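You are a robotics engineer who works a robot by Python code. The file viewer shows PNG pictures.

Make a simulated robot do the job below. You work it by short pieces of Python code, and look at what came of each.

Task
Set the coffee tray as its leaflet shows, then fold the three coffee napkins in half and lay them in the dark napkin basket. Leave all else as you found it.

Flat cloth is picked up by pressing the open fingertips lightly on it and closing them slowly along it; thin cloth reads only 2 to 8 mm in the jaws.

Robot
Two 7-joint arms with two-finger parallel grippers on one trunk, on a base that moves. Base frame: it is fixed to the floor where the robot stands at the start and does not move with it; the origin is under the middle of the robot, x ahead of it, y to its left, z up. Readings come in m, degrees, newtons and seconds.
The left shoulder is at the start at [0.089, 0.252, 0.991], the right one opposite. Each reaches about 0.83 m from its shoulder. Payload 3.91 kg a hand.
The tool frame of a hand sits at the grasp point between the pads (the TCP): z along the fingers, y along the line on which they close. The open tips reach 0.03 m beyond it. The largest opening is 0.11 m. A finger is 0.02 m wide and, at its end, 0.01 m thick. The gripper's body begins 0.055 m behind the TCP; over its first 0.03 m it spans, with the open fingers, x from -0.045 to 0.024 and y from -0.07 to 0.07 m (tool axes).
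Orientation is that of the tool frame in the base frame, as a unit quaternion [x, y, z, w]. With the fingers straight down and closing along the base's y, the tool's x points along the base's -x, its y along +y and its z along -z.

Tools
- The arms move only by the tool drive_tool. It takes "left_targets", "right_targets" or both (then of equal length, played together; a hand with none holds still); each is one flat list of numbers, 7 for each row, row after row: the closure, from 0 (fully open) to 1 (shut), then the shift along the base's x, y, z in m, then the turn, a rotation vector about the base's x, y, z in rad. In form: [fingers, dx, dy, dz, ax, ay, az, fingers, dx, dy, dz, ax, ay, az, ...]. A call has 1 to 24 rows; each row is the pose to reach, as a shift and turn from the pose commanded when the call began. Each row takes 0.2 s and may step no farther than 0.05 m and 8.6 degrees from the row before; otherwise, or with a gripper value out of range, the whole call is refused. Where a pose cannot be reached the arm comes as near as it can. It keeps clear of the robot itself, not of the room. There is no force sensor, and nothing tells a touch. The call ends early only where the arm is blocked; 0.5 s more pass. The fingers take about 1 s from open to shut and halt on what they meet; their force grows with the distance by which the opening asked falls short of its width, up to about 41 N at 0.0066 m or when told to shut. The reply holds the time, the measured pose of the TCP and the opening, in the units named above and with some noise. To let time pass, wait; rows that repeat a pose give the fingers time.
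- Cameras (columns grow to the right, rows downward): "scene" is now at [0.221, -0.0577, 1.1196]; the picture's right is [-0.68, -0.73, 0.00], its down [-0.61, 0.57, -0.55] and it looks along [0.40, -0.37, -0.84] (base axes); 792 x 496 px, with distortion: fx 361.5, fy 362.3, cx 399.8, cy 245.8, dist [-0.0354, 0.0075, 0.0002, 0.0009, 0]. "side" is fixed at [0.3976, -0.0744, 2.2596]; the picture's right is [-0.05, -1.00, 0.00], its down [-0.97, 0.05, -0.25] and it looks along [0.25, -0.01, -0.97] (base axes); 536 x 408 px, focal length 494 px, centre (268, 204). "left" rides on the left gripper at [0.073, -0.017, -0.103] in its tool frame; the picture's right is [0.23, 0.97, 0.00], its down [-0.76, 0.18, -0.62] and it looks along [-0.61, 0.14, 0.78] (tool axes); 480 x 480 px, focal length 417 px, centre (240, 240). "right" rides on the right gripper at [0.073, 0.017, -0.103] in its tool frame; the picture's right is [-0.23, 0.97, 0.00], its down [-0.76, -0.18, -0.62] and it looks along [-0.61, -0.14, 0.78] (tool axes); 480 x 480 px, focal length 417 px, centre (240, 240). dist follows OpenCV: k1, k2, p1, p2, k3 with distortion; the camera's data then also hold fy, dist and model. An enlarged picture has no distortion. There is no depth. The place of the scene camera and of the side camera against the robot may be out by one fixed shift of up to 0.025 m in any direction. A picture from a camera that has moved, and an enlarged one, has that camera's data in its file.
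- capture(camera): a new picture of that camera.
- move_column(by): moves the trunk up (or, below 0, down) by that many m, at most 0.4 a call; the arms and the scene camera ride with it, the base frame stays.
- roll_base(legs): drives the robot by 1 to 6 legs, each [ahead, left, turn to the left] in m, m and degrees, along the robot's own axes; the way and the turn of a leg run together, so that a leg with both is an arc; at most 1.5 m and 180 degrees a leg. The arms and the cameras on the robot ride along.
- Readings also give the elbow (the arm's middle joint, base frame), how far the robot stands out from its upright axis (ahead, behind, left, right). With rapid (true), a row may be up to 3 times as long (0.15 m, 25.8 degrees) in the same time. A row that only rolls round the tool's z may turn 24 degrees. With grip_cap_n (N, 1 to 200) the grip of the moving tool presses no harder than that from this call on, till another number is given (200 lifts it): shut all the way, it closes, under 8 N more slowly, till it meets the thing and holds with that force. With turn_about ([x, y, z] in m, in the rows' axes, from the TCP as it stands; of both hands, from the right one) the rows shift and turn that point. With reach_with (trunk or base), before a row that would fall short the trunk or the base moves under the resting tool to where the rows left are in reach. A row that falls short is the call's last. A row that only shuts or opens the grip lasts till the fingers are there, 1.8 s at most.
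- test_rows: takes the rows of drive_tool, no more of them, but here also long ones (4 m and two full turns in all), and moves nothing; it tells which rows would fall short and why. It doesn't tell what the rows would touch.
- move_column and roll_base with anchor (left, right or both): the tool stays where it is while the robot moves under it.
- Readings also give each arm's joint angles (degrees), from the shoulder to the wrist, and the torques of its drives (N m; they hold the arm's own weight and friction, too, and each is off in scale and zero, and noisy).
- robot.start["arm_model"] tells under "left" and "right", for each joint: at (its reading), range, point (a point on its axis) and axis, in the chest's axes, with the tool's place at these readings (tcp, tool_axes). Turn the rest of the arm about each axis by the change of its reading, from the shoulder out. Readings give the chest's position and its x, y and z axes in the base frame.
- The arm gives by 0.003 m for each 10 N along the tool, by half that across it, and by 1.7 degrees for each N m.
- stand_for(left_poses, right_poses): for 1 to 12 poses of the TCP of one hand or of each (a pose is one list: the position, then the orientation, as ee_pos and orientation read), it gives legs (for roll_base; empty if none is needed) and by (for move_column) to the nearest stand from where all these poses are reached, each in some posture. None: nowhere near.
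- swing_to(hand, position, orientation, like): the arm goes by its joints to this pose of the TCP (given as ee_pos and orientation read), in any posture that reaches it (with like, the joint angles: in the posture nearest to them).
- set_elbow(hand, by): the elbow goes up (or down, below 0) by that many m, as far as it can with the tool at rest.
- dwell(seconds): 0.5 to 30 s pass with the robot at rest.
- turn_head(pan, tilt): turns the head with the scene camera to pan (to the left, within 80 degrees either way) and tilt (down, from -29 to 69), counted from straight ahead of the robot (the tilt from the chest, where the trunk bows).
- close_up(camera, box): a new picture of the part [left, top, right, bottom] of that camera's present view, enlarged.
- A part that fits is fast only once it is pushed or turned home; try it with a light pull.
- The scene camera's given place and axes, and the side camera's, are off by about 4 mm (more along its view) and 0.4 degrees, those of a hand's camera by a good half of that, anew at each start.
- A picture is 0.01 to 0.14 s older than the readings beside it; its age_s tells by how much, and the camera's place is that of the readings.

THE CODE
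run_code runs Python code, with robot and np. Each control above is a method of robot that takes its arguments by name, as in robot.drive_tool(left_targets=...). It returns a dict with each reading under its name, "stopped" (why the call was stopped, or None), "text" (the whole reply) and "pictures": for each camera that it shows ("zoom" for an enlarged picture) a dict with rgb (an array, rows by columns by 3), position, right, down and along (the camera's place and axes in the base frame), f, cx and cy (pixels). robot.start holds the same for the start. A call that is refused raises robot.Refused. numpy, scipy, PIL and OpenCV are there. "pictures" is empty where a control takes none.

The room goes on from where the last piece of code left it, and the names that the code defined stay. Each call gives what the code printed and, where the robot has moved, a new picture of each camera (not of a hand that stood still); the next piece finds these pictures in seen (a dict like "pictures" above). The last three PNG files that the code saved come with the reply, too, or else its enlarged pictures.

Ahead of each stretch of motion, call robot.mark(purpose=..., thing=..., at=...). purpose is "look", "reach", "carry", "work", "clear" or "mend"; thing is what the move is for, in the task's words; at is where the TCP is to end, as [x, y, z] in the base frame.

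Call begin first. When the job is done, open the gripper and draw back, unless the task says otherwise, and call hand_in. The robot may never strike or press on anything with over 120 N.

Request:
begin()

```text
The code runs in /workdir/runs/start0.
time_s: 0.0
left_ee_pos: [0.4867, -0.051, 0.9976]
left_orientation: [0.001, 1.0, 0.0, 0.0]
left_gripper_width: 0.1101
left_joint angles: [137.1, -0.2, -68.7, 77.5, 96.7, -112.9, 81.1]
left_joint torques: [19.44, 1.2, 9.04, -0.46, 0.26, -0.15, -0.2]
left_elbow: [0.4136, 0.2233, 1.0656]
right_ee_pos: [0.3519, -0.3996, 1.0278]
right_orientation: [0.0, 1.0, 0.0, 0.0]
right_gripper_width: 0.1099
right_joint angles: [33.7, 106.2, 36.5, 119.3, -57.6, 109.3, -139.3]
right_joint torques: [6.26, 11.25, 6.71, -2.58, 0.12, -0.07, -0.16]
right_elbow: [0.1158, -0.5685, 1.1007]
trunk travel left (down, up): [-0.25, 0.264]
robot x, y, heading: [-0.0005, 0.001, -0.2]
stands out: [0.534, 0.321, 0.315, 0.642]
chest position: [0.0738, 0.0008, 1.0038]
chest axes: [[0.8068, 0.0, -0.5908], [0.0, 1.0, 0.0], [0.5908, 0.0, 0.8068]]
head pan, tilt: [-43.0, 56.8]
at 0 s; pictures: scene, right, left, side
```

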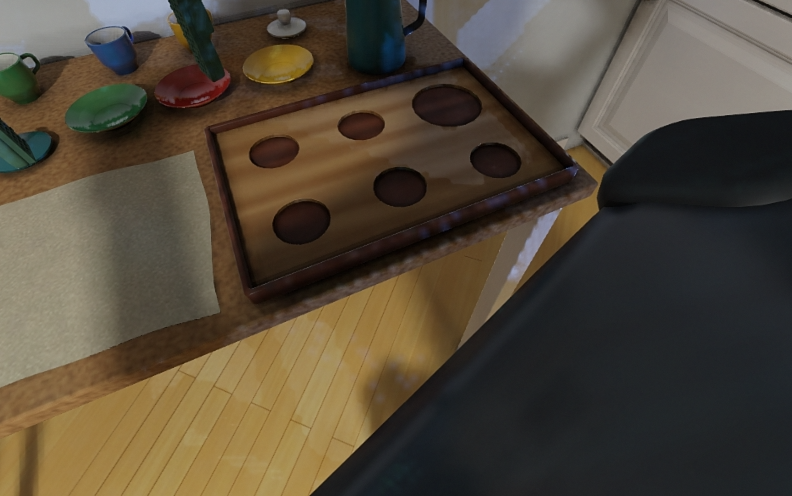

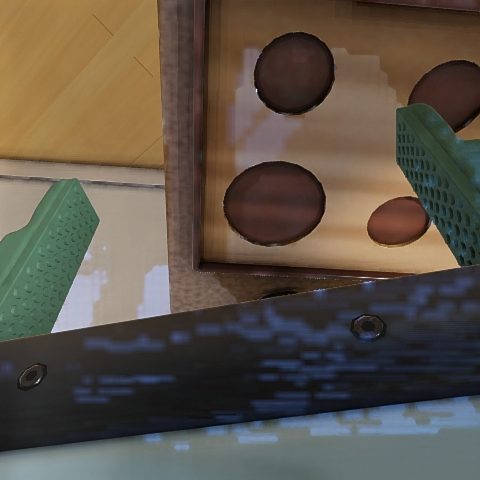

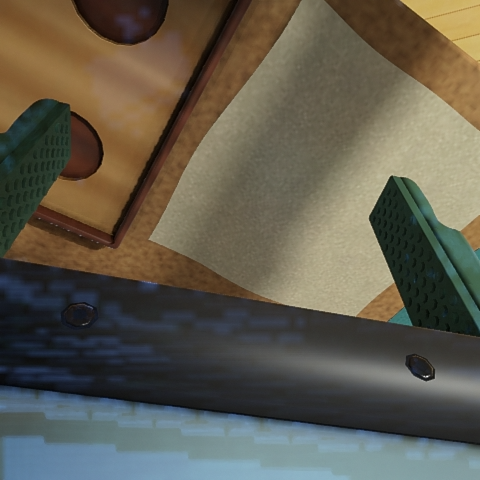

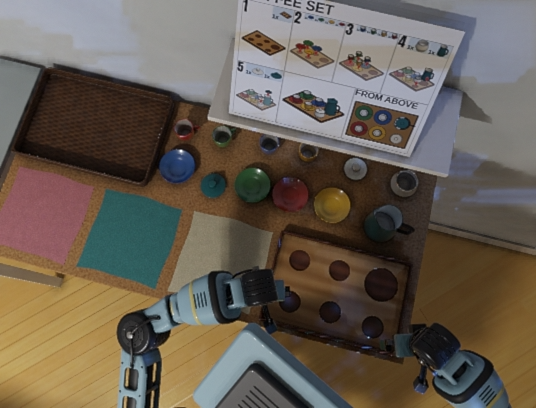

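```python
from PIL import Image
import json
print(robot.start.keys())
for k,v in robot.start['pictures'].items():
    print(k, {a:(b if a!='rgb' else b.shape) for a,b in v.items()})
r=robot.close_up(camera='side', box=[220,0,470,170])
print(r['text'])
z=r['pictures']['zoom']; print(z['rgb'].shape)
Image.fromarray(z['rgb']).save('leaf.png')
r=robot.close_up(camera='side', box=[140,100,450,260])
z=r['pictures']['zoom']; print(z['rgb'].shape)
Image.fromarray(z['rgb']).save('items.png')
print(json.dumps(robot.start['arm_model']))
```

```text
dict_keys(['stopped', 'text', 'time_s', 'left_ee_pos', 'left_orientation', 'left_gripper_width', 'left_joint angles', 'left_joint torques', 'left_elbow', 'right_ee_pos', 'right_orientation', 'right_gripper_width', 'right_joint angles', 'right_joint torques', 'right_elbow', 'trunk travel left (down, up)', 'robot x, y, heading', 'stands out', 'chest position', 'chest axes', 'head pan, tilt', 'pictures', 'arm_model'])
scene {'position': array([ 0.221 , -0.0577,  1.1196]), 'right': array([-0.6816, -0.7318,  0.    ]), 'down': array([-0.6124,  0.5704, -0.5473]), 'along': array([ 0.4005, -0.373 , -0.8369]), 'f': 361.5, 'cx': 399.8, 'cy': 245.8, 'fy': 362.3, 'dist': array([-0.0354,  0.0075,  0.0002,  0.0009,  0.    ]), 'model': 'radial', 'age_s': 0.025, 'rgb': (496, 792, 3)}
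right {'position': array([ 0.2777, -0.3817,  1.1306]), 'right': array([ 2.280e-01,  9.737e-01, -3.000e-04]), 'down': array([ 0.7606, -0.1779,  0.6244]), 'along': array([ 0.6079, -0.1425, -0.7811]), 'f': 417.4, 'cx': 240.0, 'cy': 240.0, 'age_s': 0.054, 'rgb': (480, 480, 3)}
left {'position': array([ 0.4136, -0.0688,  1.1003]), 'right': array([-2.284e-01,  9.735e-01, -8.000e-04]), 'down': array([0.761 , 0.1791, 0.6235]), 'along': array([ 0.6072,  0.1417, -0.7818]), 'f': 417.4, 'cx': 240.0, 'cy': 240.0, 'age_s': 0.054, 'rgb': (480, 480, 3)}
side {'position': array([ 0.3976, -0.0744,  2.2596]), 'right': array([-0.0496, -0.9988,  0.    ]), 'down': array([-0.9674,  0.048 , -0.2486]), 'along': array([ 0.2483, -0.0123, -0.9686]), 'f': 494.0, 'cx': 268.0, 'cy': 204.0, 'age_s': 0.103, 'rgb': (408, 536, 3)}
2.14 times; it has an f, cx and cy of its own
(408, 536, 3)
(408, 536, 3)
{"left": {"at": [137.15, -0.22, -68.7, 77.45, 96.73, -112.86, 81.12], "range": [[-66.0, 170.0], [-23.0, 147.0], [-147.0, 147.0], [2.0, 144.0], [-164.0, 164.0], [-115.0, 115.0], [-172.0, 172.0]], "point": [[0.02, 0.182, 0.0], [0.02, 0.252, 0.0], [0.0879, 0.2516, 0.0732], [0.2383, 0.2228, 0.2513], [0.2487, 0.1393, 0.3103], [0.2248, -0.0509, 0.3934], [0.2573, -0.0509, 0.349]], "axis": [[0.0, -1.0, 0.0], [-0.7331, 0.0, 0.6801], [-0.6801, 0.0038, -0.7331], [0.6821, -0.3632, -0.6347], [0.1145, 0.9103, -0.3979], [-0.7972, -0.1548, -0.5836], [-0.5907, 0.0002, 0.8069]], "slides": [false, false, false, false, false, false, false], "tcp": [0.337, -0.0509, 0.2401], "tool_axes": [[-0.8069, -0.0004, -0.5907], [-0.0003, 1.0, -0.0004], [0.5907, -0.0002, -0.8069]]}, "right": {"at": [33.71, 106.24, 36.53, 119.3, -57.59, 109.29, -139.32], "range": [[-66.0, 170.0], [-23.0, 147.0], [-147.0, 147.0], [2.0, 144.0], [-164.0, 164.0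], [-115.0, 115.0], [-172.0, 172.0]], "point": [[0.02, -0.182, 0.0], [0.02, -0.252, 0.0], [0.0045, -0.3479, 0.0232], [-0.0211, -0.5665, 0.1051], [0.0176, -0.5287, 0.1925], [0.0974, -0.4003, 0.3365], [0.1299, -0.4002, 0.2922]], "axis": [[0.0, -1.0, 0.0], [-0.8318, 0.0, -0.555], [-0.1552, -0.9601, 0.2326], [-0.9233, 0.2247, 0.3114], [0.3823, 0.6151, 0.6896], [-0.5258, 0.7585, -0.385], [0.5909, 0.0001, -0.8068]], "slides": [false, false, false, false, false, false, false], "tcp": [0.2097, -0.4002, 0.1832], "tool_axes": [[-0.8068, 0.0002, -0.5909], [0.0001, 1.0, 0.0001], [0.5909, 0.0001, -0.8068]]}}
at 0 s; pictures: leaf.png, items.png
```

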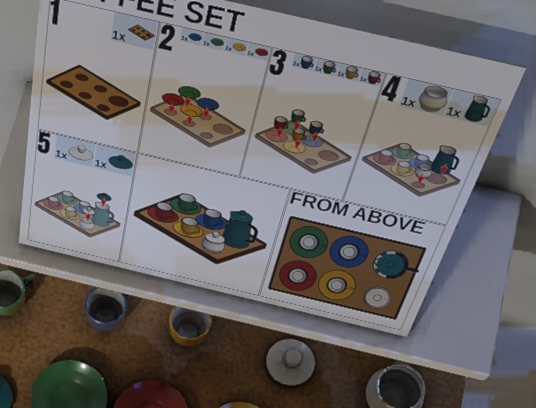

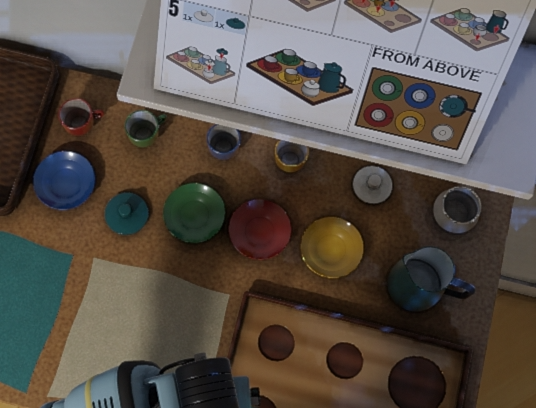

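```python
def zoom(cam, box, name=None):
    r=robot.close_up(camera=cam, box=[int(b) for b in box])
    z=r['pictures']['zoom']
    if name: Image.fromarray(z['rgb']).resize((z['rgb'].shape[1]*2,z['rgb'].shape[0]*2),Image.LANCZOS).save(name)
    return z
z=zoom('side',[335,80,425,160],'a.png')
z=zoom('side',[280,5,400,95],'b.png')
z=zoom('side',[225,50,355,140],'c.png')
```

```text
at 0 s; pictures: a.png, b.png, c.png
```

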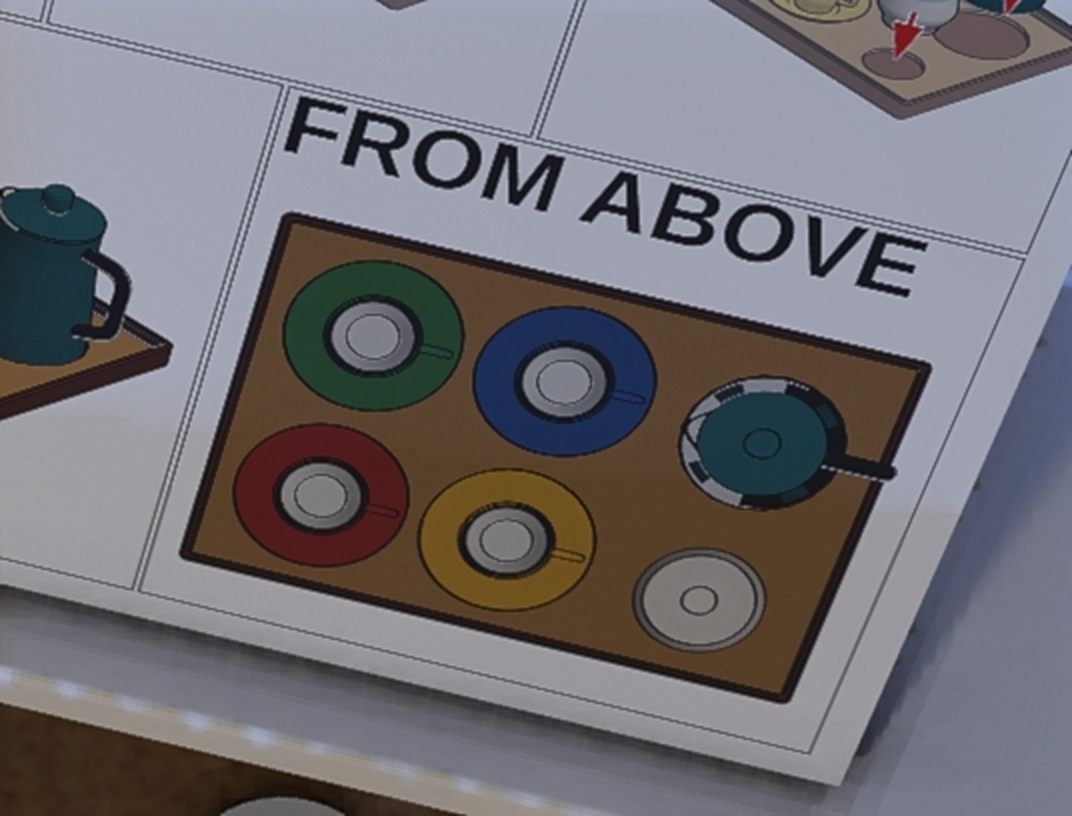

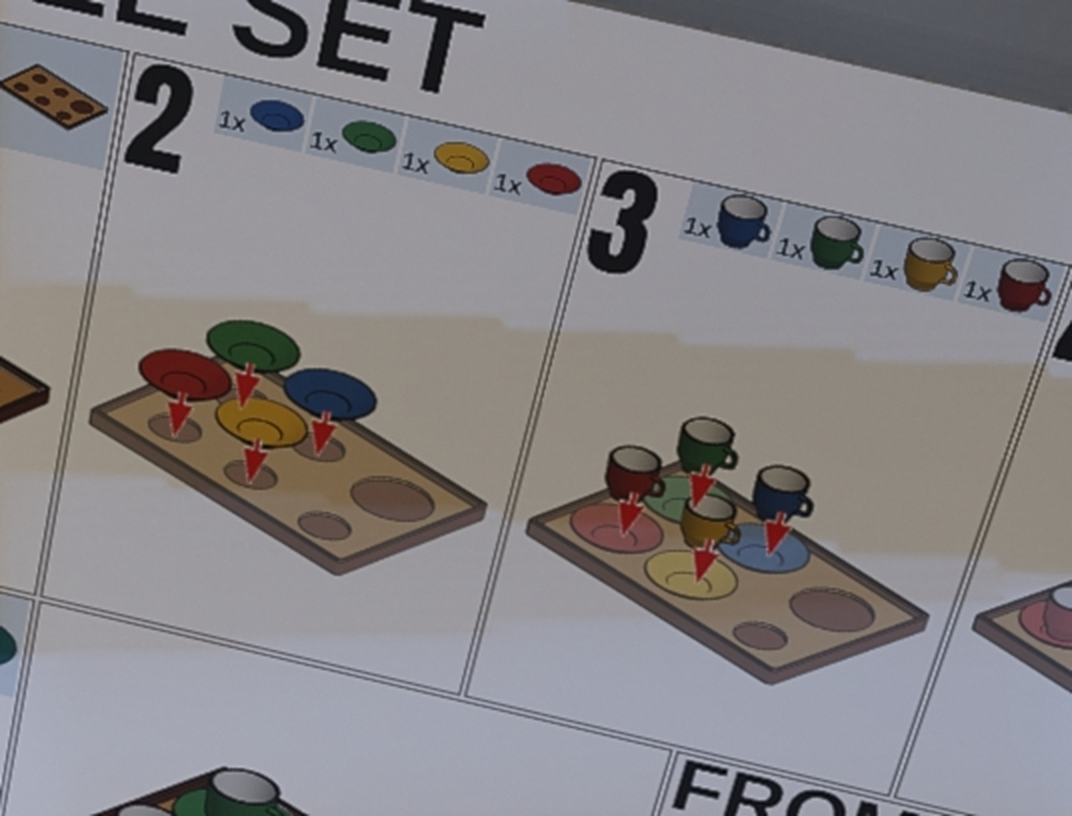

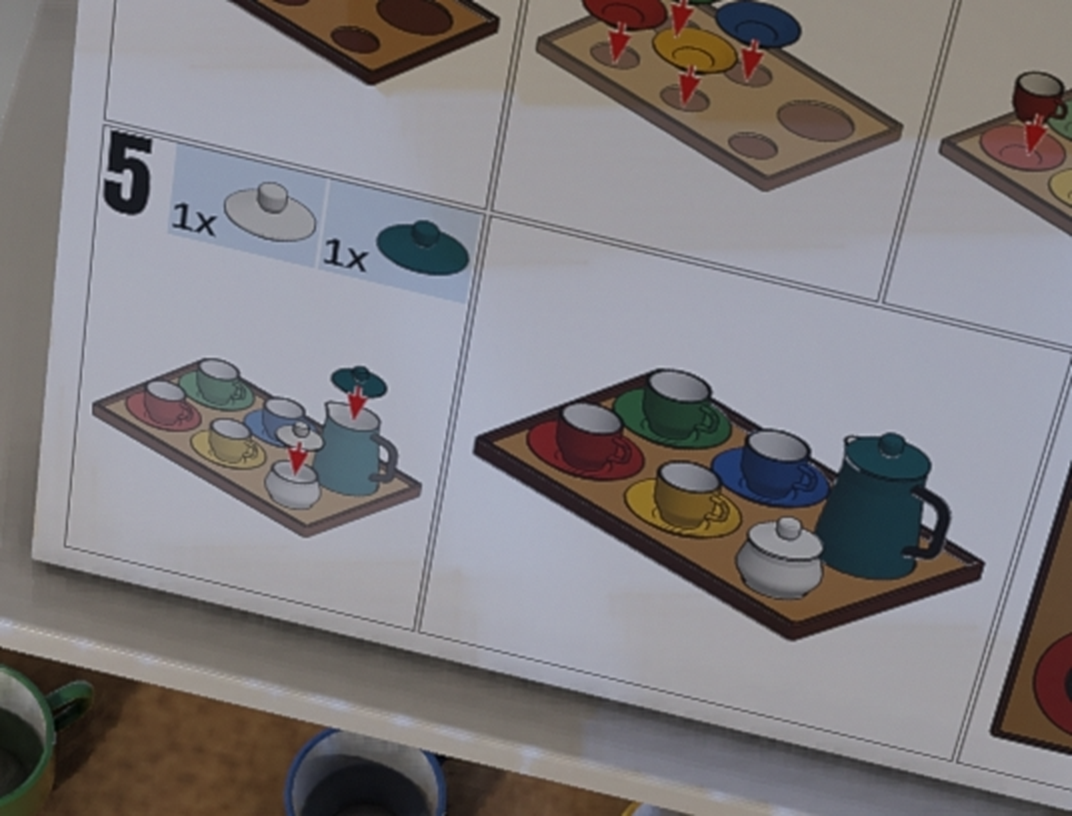

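```python
z=zoom('side',[375,20,470,105],'a.png')
z=zoom('side',[335,15,415,85],'b.png')
z=zoom('side',[230,0,340,80],'c.png')
```

```text
at 0 s; pictures: a.png, b.png, c.png
```

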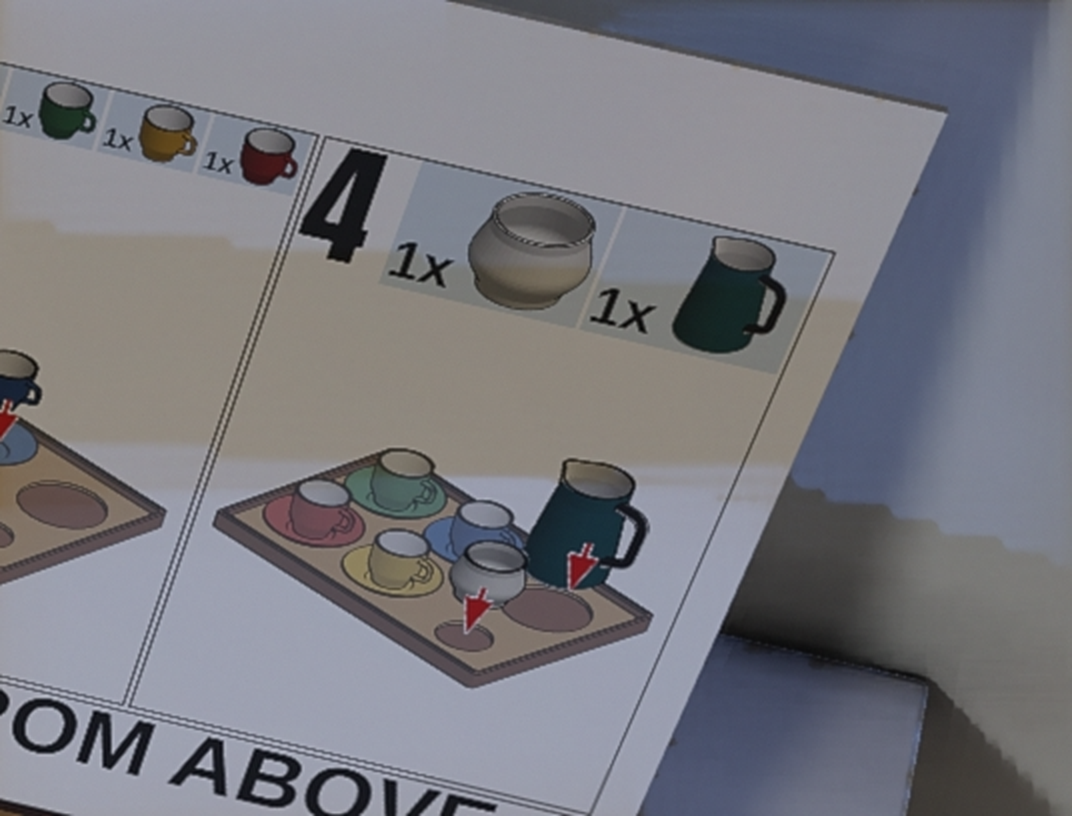

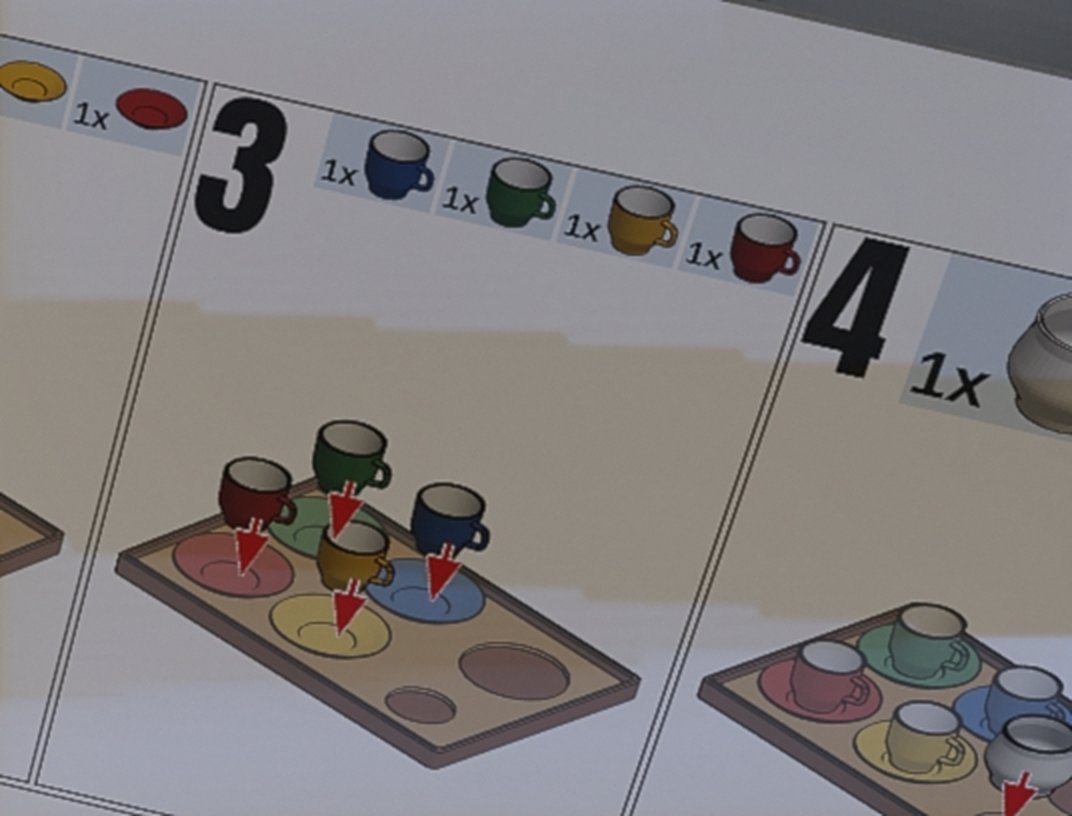

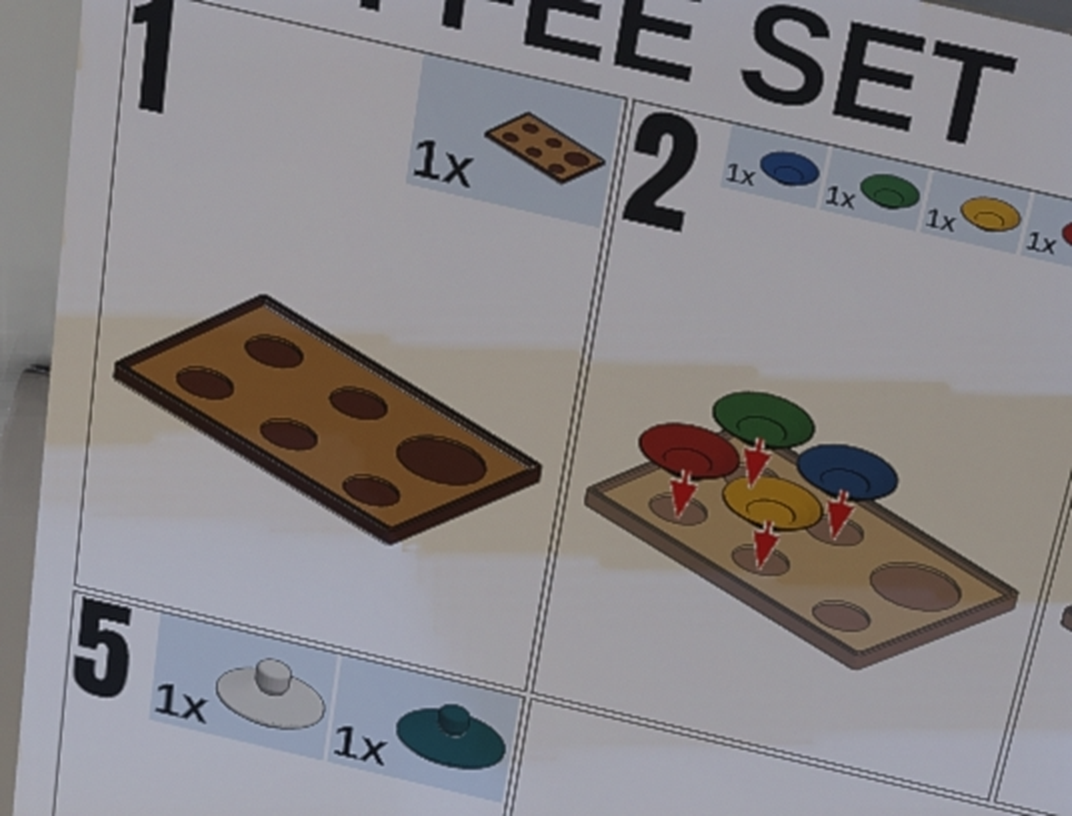

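```python
z=zoom('side',[0,50,240,300],'a.png')
z=zoom('side',[150,105,290,215],'b.png')
z=zoom('side',[280,125,450,255],'c.png')
```

```text
at 0 s; pictures: a.png, b.png, c.png
```

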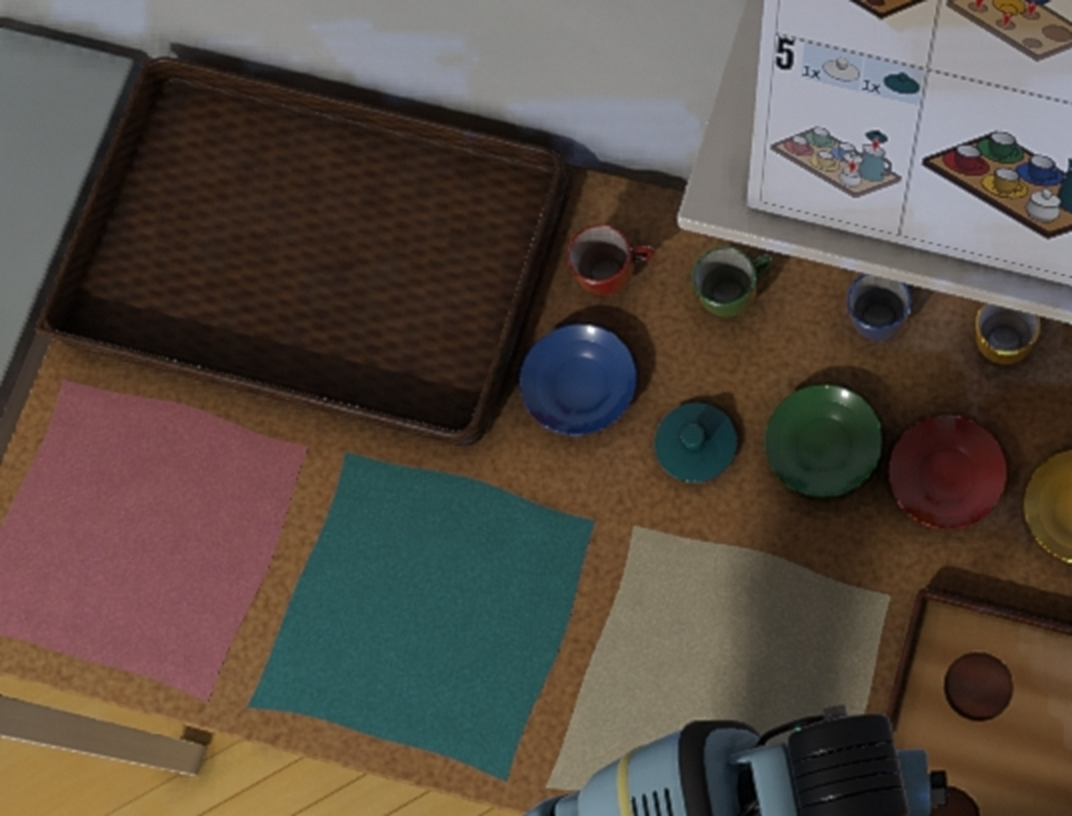

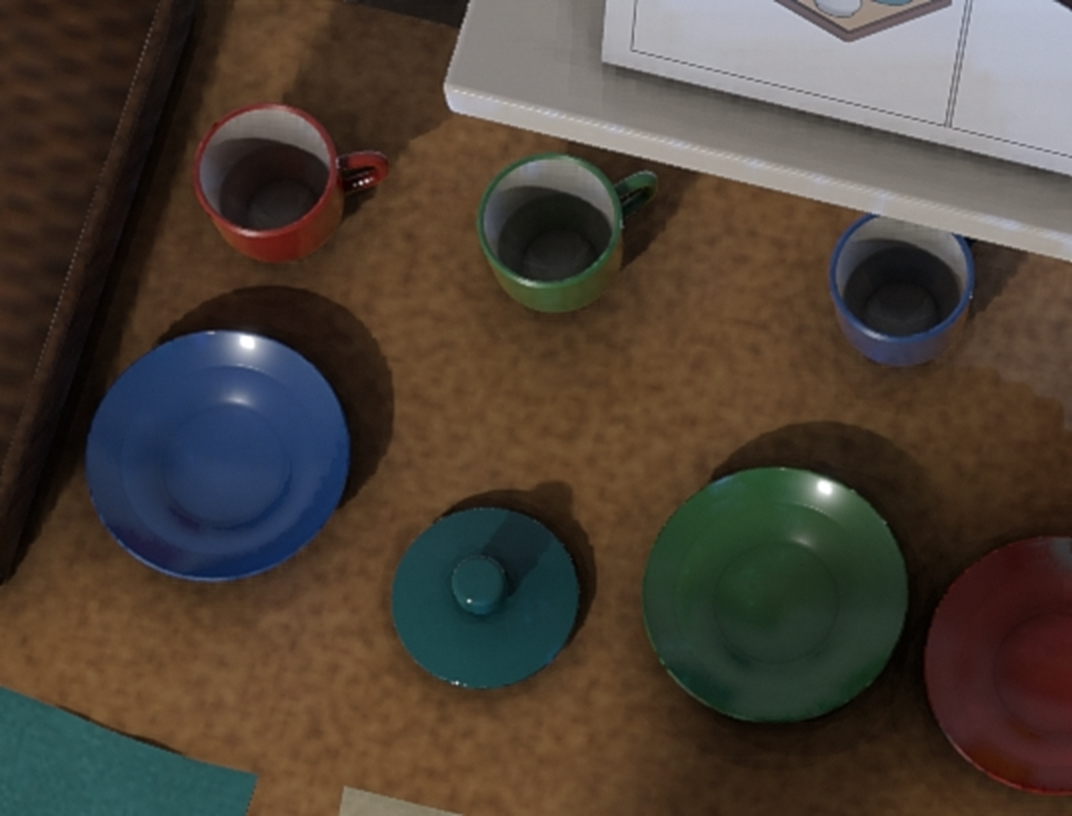

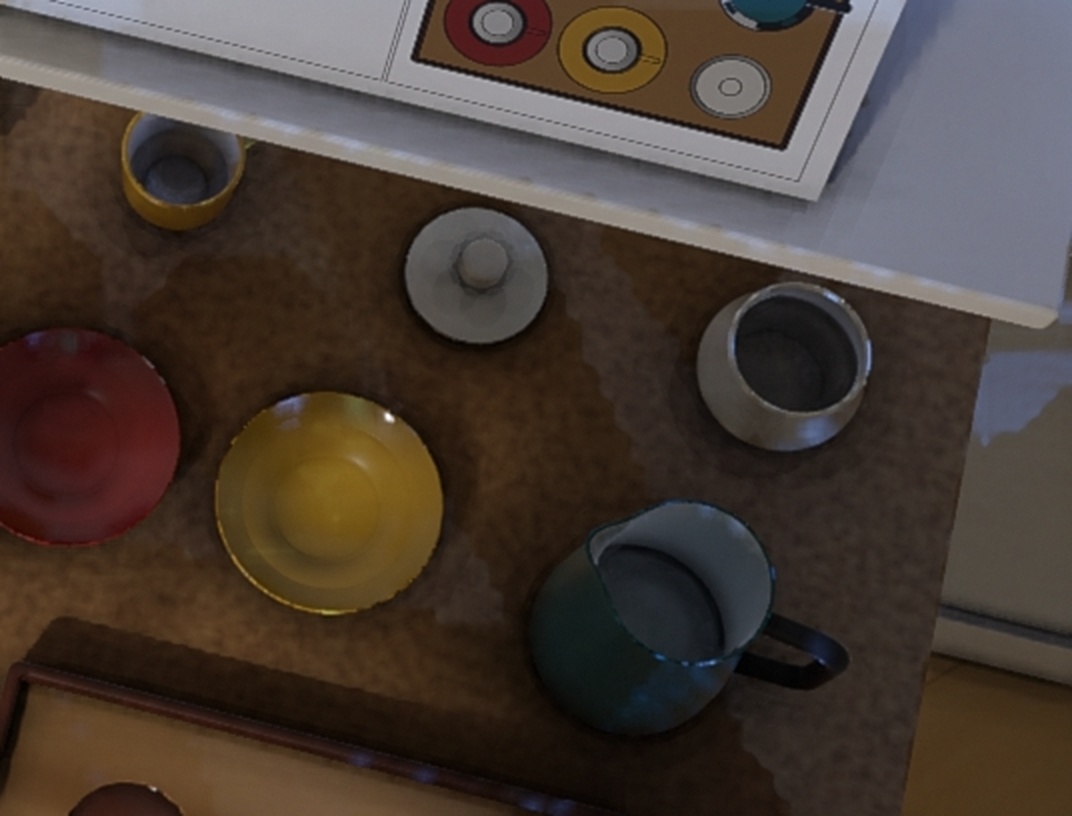

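```python
z=zoom('scene',[0,0,280,180],'a.png')
z=zoom('scene',[220,0,500,180],'b.png')
z=zoom('scene',[190,40,610,320],'c.png')
```

```text
at 0 s; pictures: a.png, b.png, c.png
```

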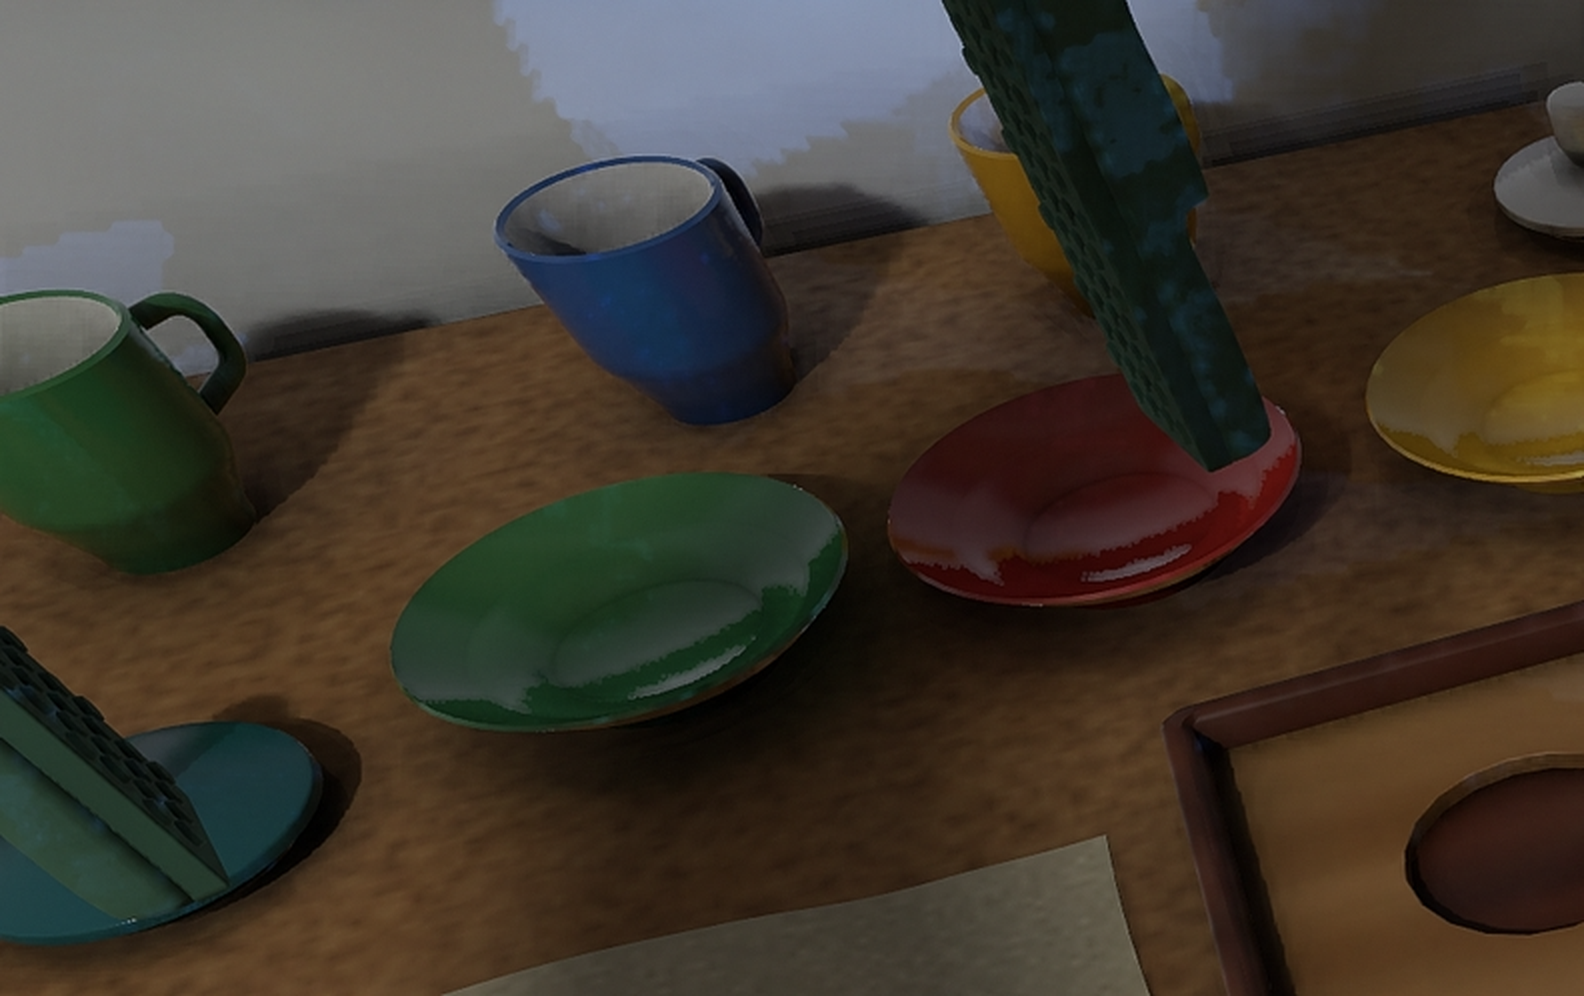

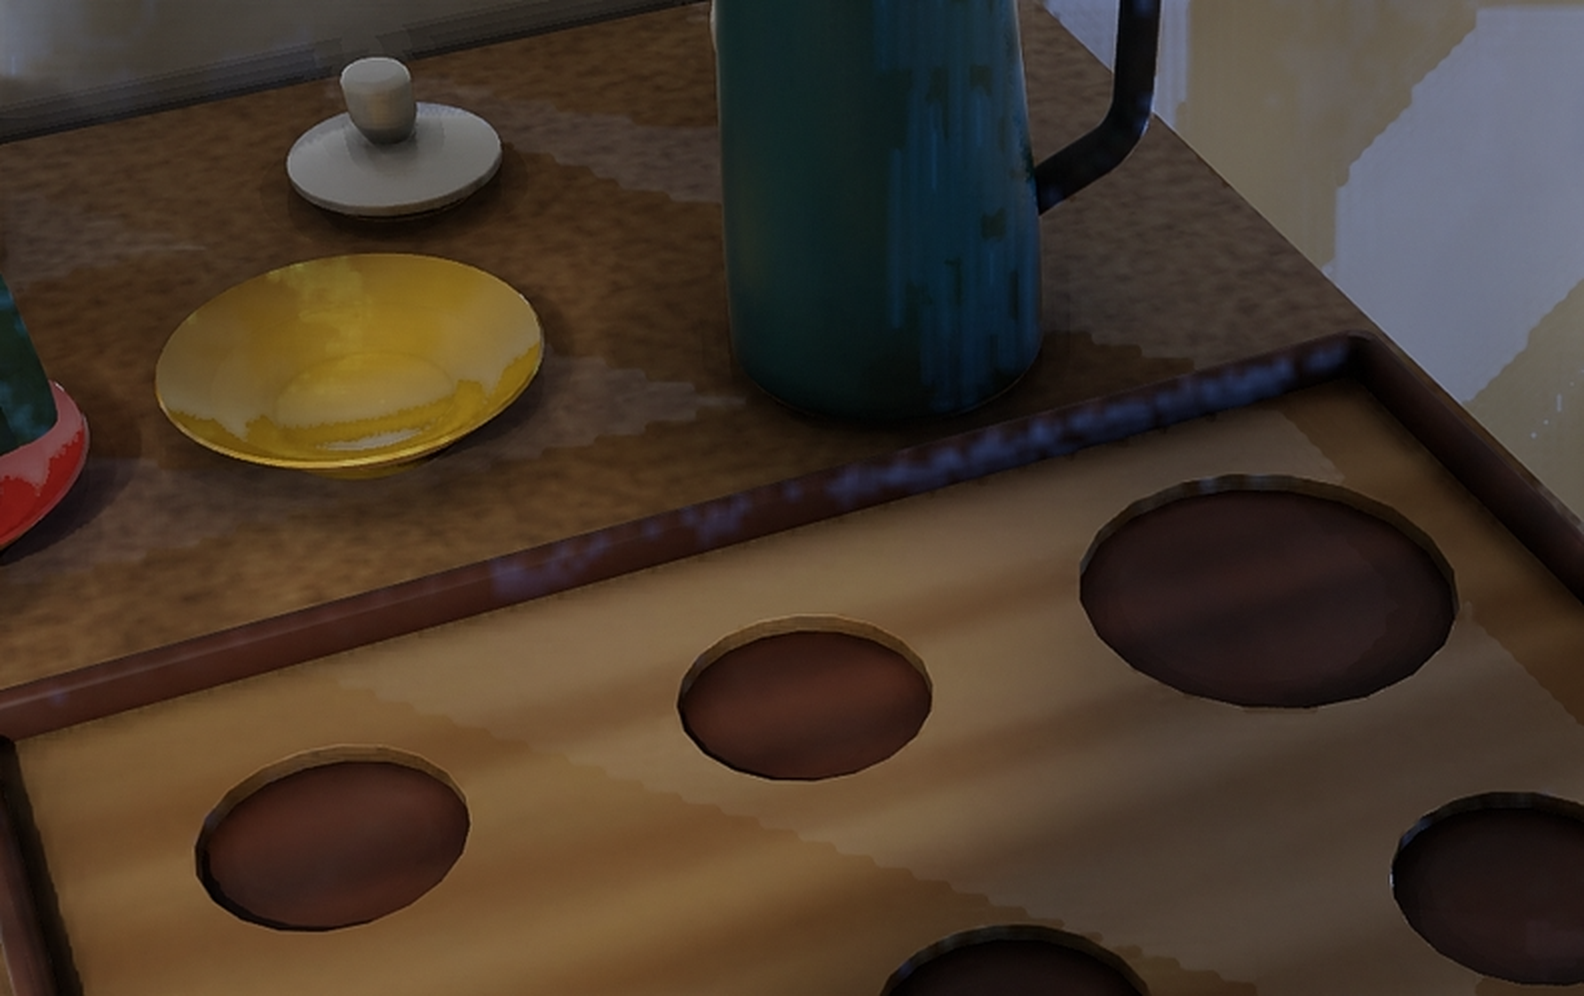

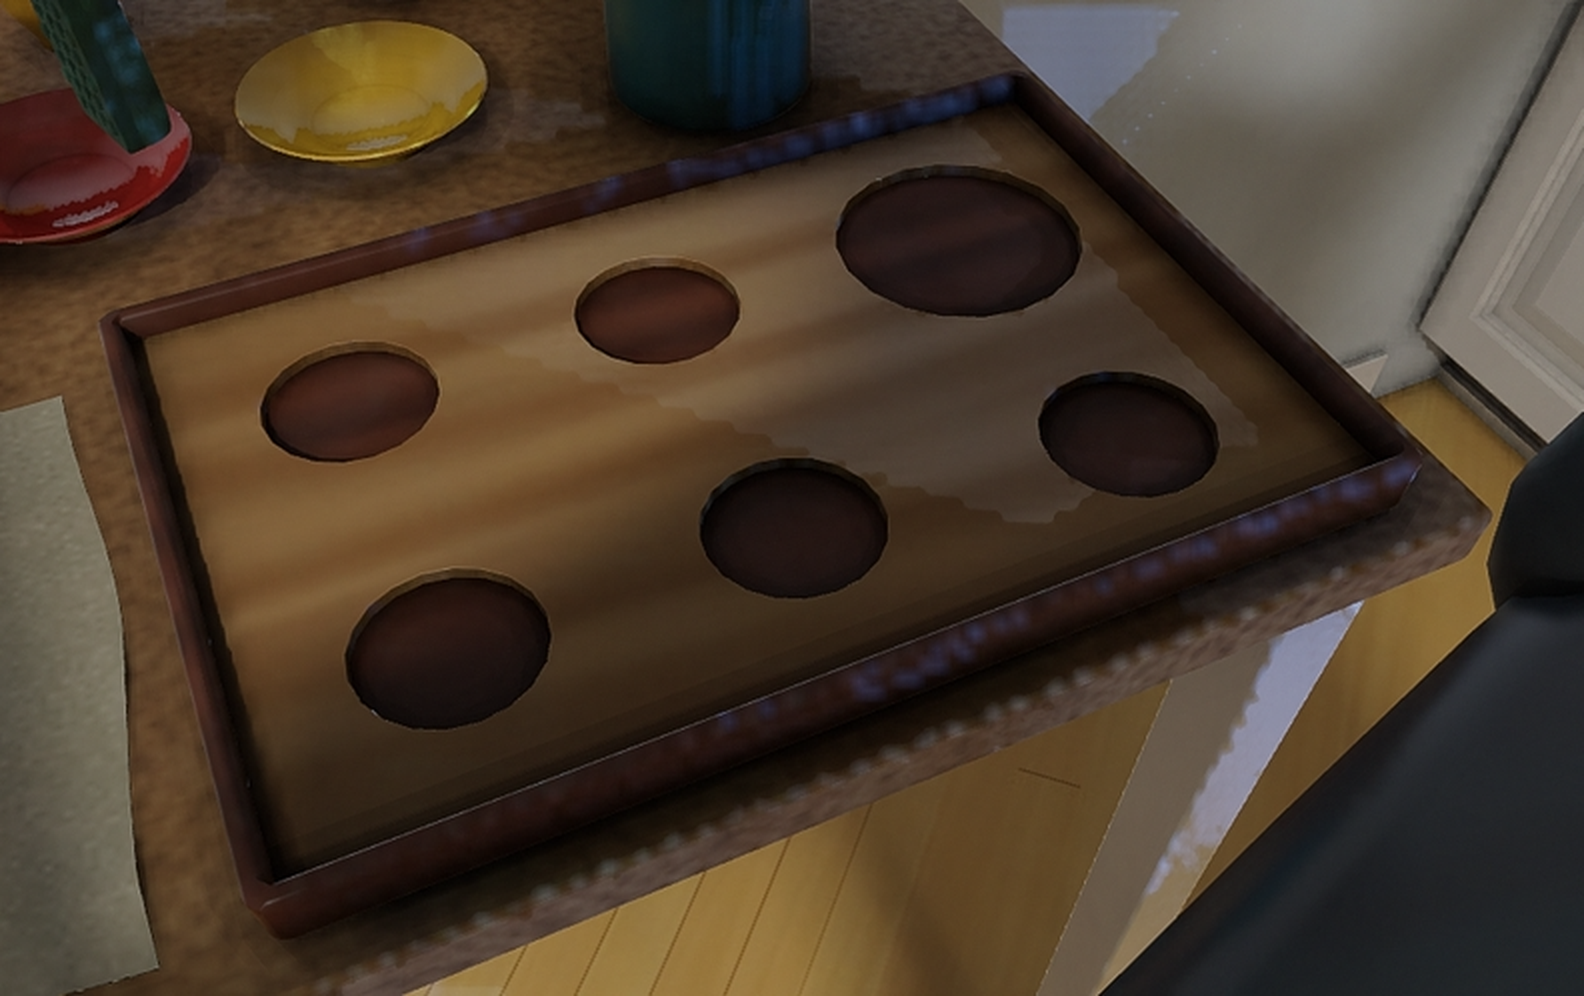

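```python
import cv2, pickle, os
from scipy.spatial.transform import Rotation as Rot, Slerp
from scipy.optimize import least_squares
np.set_printoptions(precision=4, suppress=True, linewidth=160)
def Rcam(c): return np.array([c['right'],c['down'],c['along']],float)
def proj(c,P,off=None):
    P=np.atleast_2d(np.array(P,float))
    p=np.array(c['position'],float)+(0 if off is None else off)
    X=(P-p)@Rcam(c).T
    x=X[:,0]/X[:,2]; y=X[:,1]/X[:,2]
    if 'dist' in c and c.get('dist') is not None:
        k1,k2,p1,p2,k3=c['dist']; r2=x*x+y*y; rad=1+k1*r2+k2*r2**2+k3*r2**3
        x,y=x*rad+2*p1*x*y+p2*(r2+2*x*x), y*rad+p1*(r2+2*y*y)+2*p2*x*y
    return np.stack([c['cx']+c['f']*x,c['cy']+c.get('fy',c['f'])*y],1)
def ray(c,uv):
    uv=np.atleast_2d(np.array(uv,float))
    if 'dist' in c and c.get('dist') is not None:
        K=np.array([[c['f'],0,c['cx']],[0,c.get('fy',c['f']),c['cy']],[0,0,1]])
        xy=cv2.undistortPoints(uv.reshape(-1,1,2),K,np.array(c['dist'],float)).reshape(-1,2)
    else:
        xy=np.stack([(uv[:,0]-c['cx'])/c['f'],(uv[:,1]-c['cy'])/c.get('fy',c['f'])],1)
    d=np.c_[xy,np.ones(len(xy))]@Rcam(c)
    return d/np.linalg.norm(d,axis=1,keepdims=True)
def onz(c,uv,z):
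    d=ray(c,uv); p=np.array(c['position'],float)
    t=(z-p[2])/d[:,2]
    return p+d*t[:,None]
def tri(obs):
    A=np.zeros((3,3));b=np.zeros(3)
    for c,uv in obs:
        d=ray(c,uv)[0]; M=np.eye(3)-np.outer(d,d); A+=M; b+=M@np.array(c['position'])
    P=np.linalg.solve(A,b)
    return P,[ (proj(c,P)[0]-np.array(uv)).round(1) for c,uv in obs]
def save(c,name,s=2,gamma=0.8):
    im=c['rgb'] if isinstance(c,dict) else c
    im=(255*(im/255.)**gamma).astype(np.uint8)
    Image.fromarray(im).resize((int(im.shape[1]*s),int(im.shape[0]*s)),Image.LANCZOS).save(name)
S0=robot.start['pictures']
zr=zoom('right',[140,0,480,340]); save(zr,'a.png')
zl=zoom('left',[0,0,340,340]); save(zl,'b.png')
zs=zoom('side',[255,215,425,365]); save(zs,'c.png')
for z in (zr,zl,zs): print({a:(b if a!='rgb' else b.shape) for a,b in z.items()})
```

```text
{'position': array([ 0.2777, -0.3817,  1.1306]), 'right': array([ 0.228 ,  0.9737, -0.0003]), 'down': array([ 0.7606, -0.1779,  0.6244]), 'along': array([ 0.6079, -0.1425, -0.7811]), 'f': 589.3, 'cx': 141.2, 'cy': 338.8, 'age_s': 0.054, 'rgb': (480, 480, 3)}
{'position': array([ 0.4136, -0.0688,  1.1003]), 'right': array([-0.2284,  0.9735, -0.0008]), 'down': array([0.761 , 0.1791, 0.6235]), 'along': array([ 0.6072,  0.1417, -0.7818]), 'f': 589.3, 'cx': 338.8, 'cy': 338.8, 'age_s': 0.054, 'rgb': (480, 480, 3)}
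{'position': array([ 0.3976, -0.0744,  2.2596]), 'right': array([-0.0496, -0.9988,  0.    ]), 'down': array([-0.9674,  0.048 , -0.2486]), 'along': array([ 0.2483, -0.0123, -0.9686]), 'f': 1343.8, 'cx': 72.2, 'cy': -29.9, 'age_s': 0.103, 'rgb': (408, 536, 3)}
at 0 s; pictures: a.png, b.png, c.png
```

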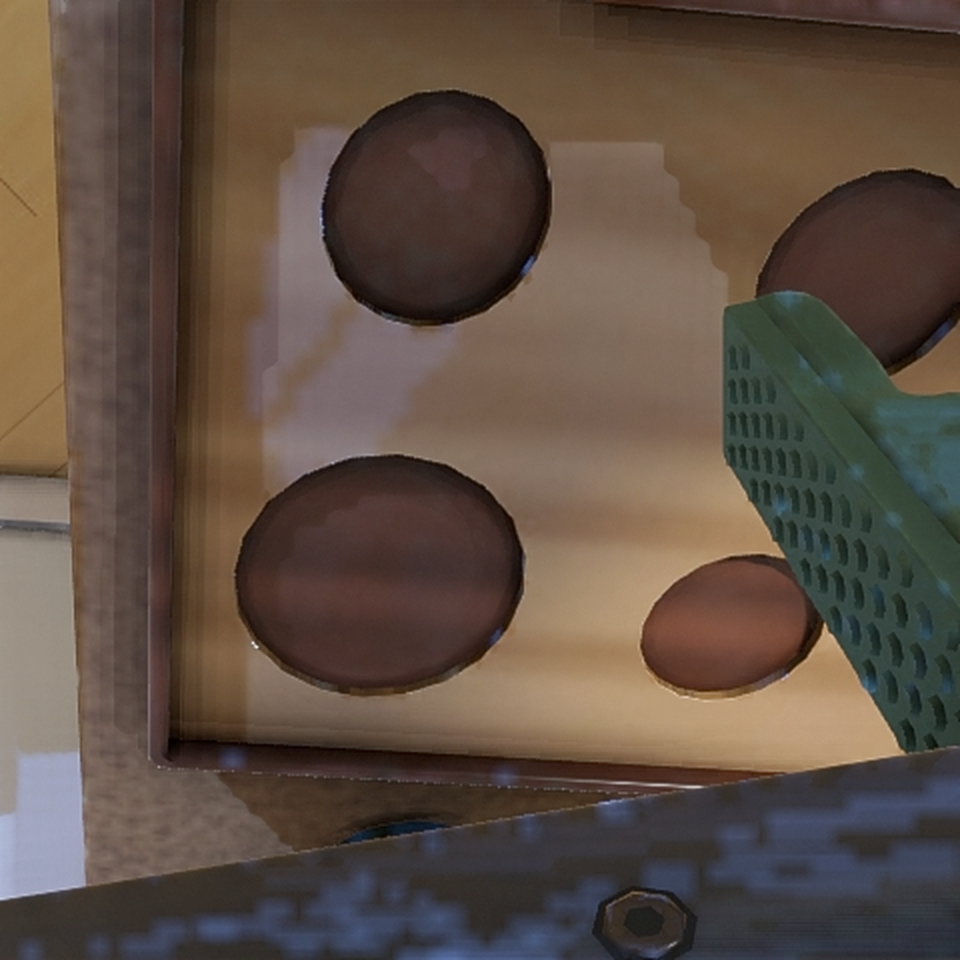

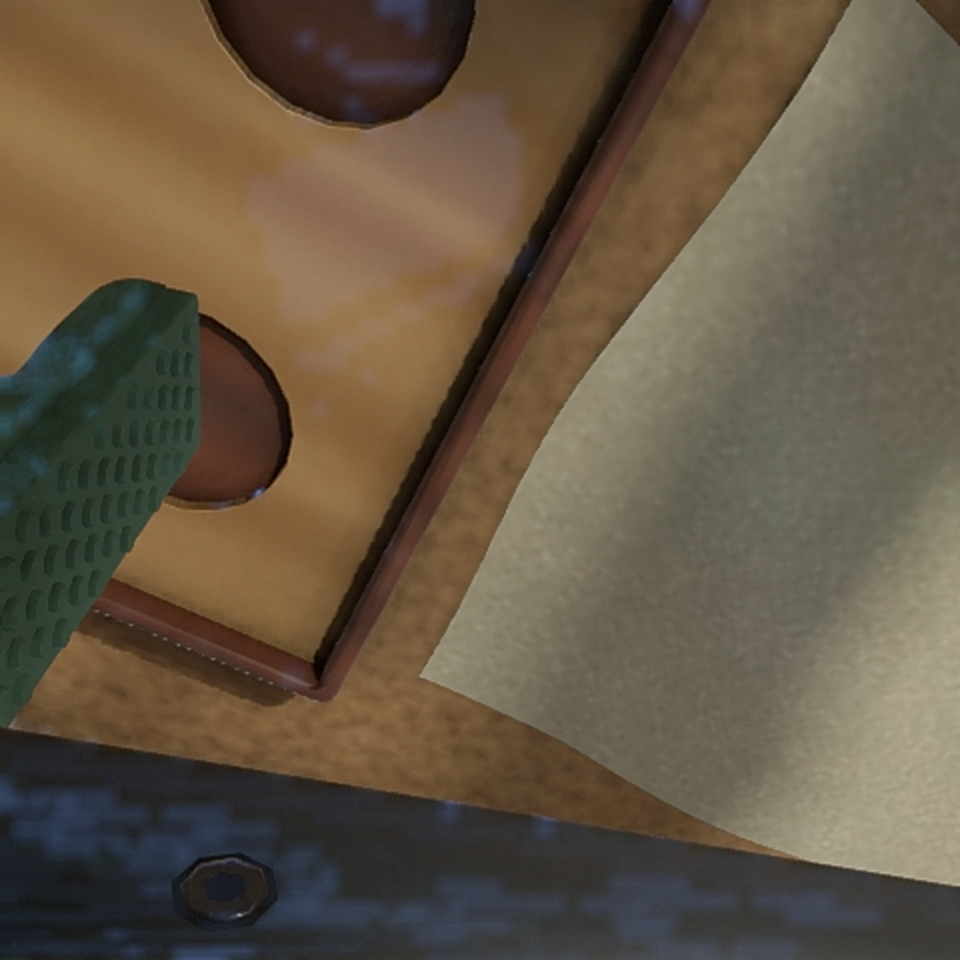

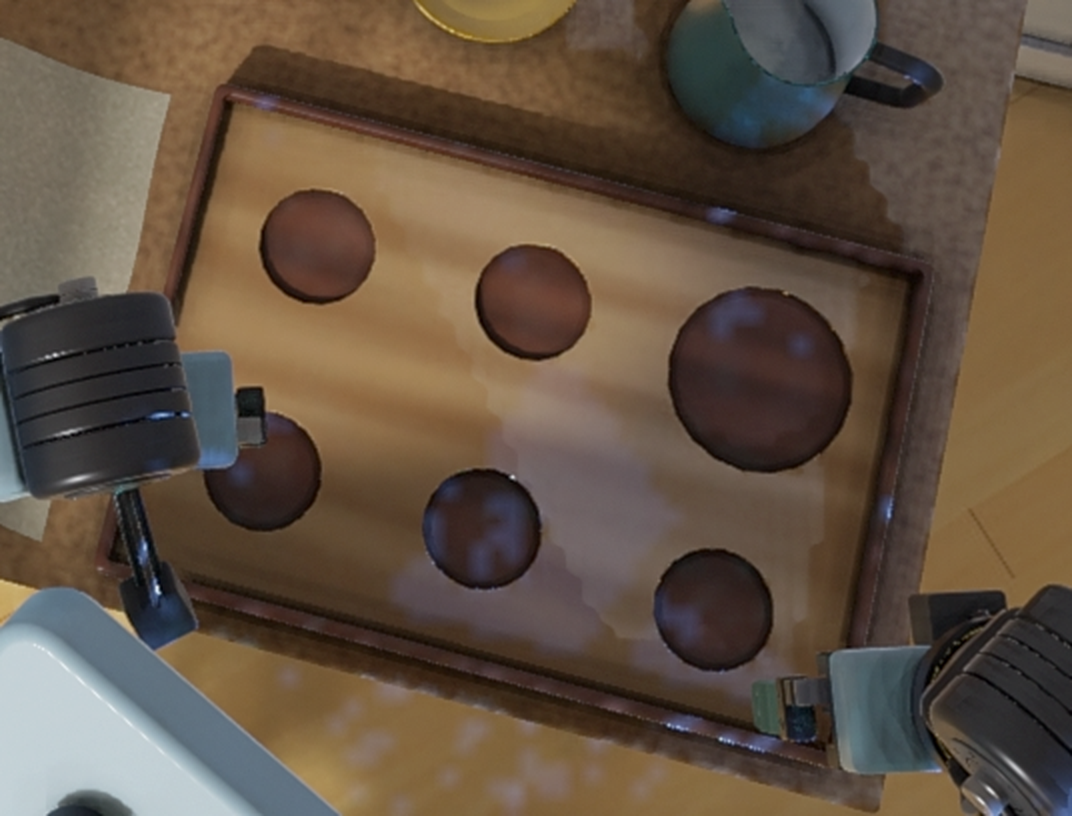

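```python
zc=zoom('scene',[190,40,610,320])
zc1=zoom('scene',[0,0,280,180]); zc2=zoom('scene',[220,0,500,180])
h=lambda u,v:(u/2,v/2)
print('napkin BR',tri([(zl,h(420,677)),(zs,h(169,95)),(zc,h(62,397))]))
print('  l+scene',tri([(zl,h(420,677)),(zc,h(62,397))]))
print('  l+side',tri([(zl,h(420,677)),(zs,h(169,95))]))
print('  scene+side',tri([(zc,h(62,397)),(zs,h(169,95))]))
print('sugar well r+scene',tri([(zr,h(437,208)),(zc,h(1129,434))]))
print('sugar well r+side',tri([(zr,h(437,208)),(zs,h(713,609))]))
print('sugar well sc+side',tri([(zc,h(1129,434)),(zs,h(713,609))]))
print('pot well r+scene',tri([(zr,h(380,575)),(zc,h(959,241))]))
print('pot well r+side',tri([(zr,h(380,575)),(zs,h(760,379))]))
print('pot well sc+side',tri([(zc,h(959,241)),(zs,h(760,379))]))
```

```text
napkin BR (array([ 0.6851, -0.1025,  0.7822]), [array([-7.5,  3.5]), array([0. , 1.2]), array([-3.8,  5.6])])
  l+scene (array([ 0.6664, -0.1006,  0.7988]), [array([-6.7, -1.7]), array([-5.9,  2.5])])
  l+side (array([ 0.6884, -0.1006,  0.7728]), [array([-2.9, -0.8]), array([-1.8, -0.1])])
  scene+side (array([ 0.6856, -0.1047,  0.7848]), [array([-3. ,  1.2]), array([2. , 0.1])])
sugar well r+scene (array([ 0.3808, -0.3644,  0.8113]), [array([-0.4, -1.3]), array([-0.7, -0.6])])
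sugar well r+side (array([ 0.3894, -0.3688,  0.8005]), [array([-7.9, 10.2]), array([-4.7,  4.2])])
sugar well sc+side (array([ 0.3905, -0.377 ,  0.7962]), [array([-5. , -0.4]), array([2.2, 2.8])])
pot well r+scene (array([ 0.4922, -0.3994,  0.8116]), [array([0.3, 0.6]), array([0.3, 0.4])])
pot well r+side (array([ 0.5107, -0.4075,  0.788 ]), [array([-8.7,  5.4]), array([-6.3,  2.3])])
pot well sc+side (array([ 0.5097, -0.4153,  0.7949]), [array([-4.3,  0.2]), array([2.5, 2.3])])
at 0 s; pictures: 019_zoom.png, 020_zoom.png, 021_zoom.png
```

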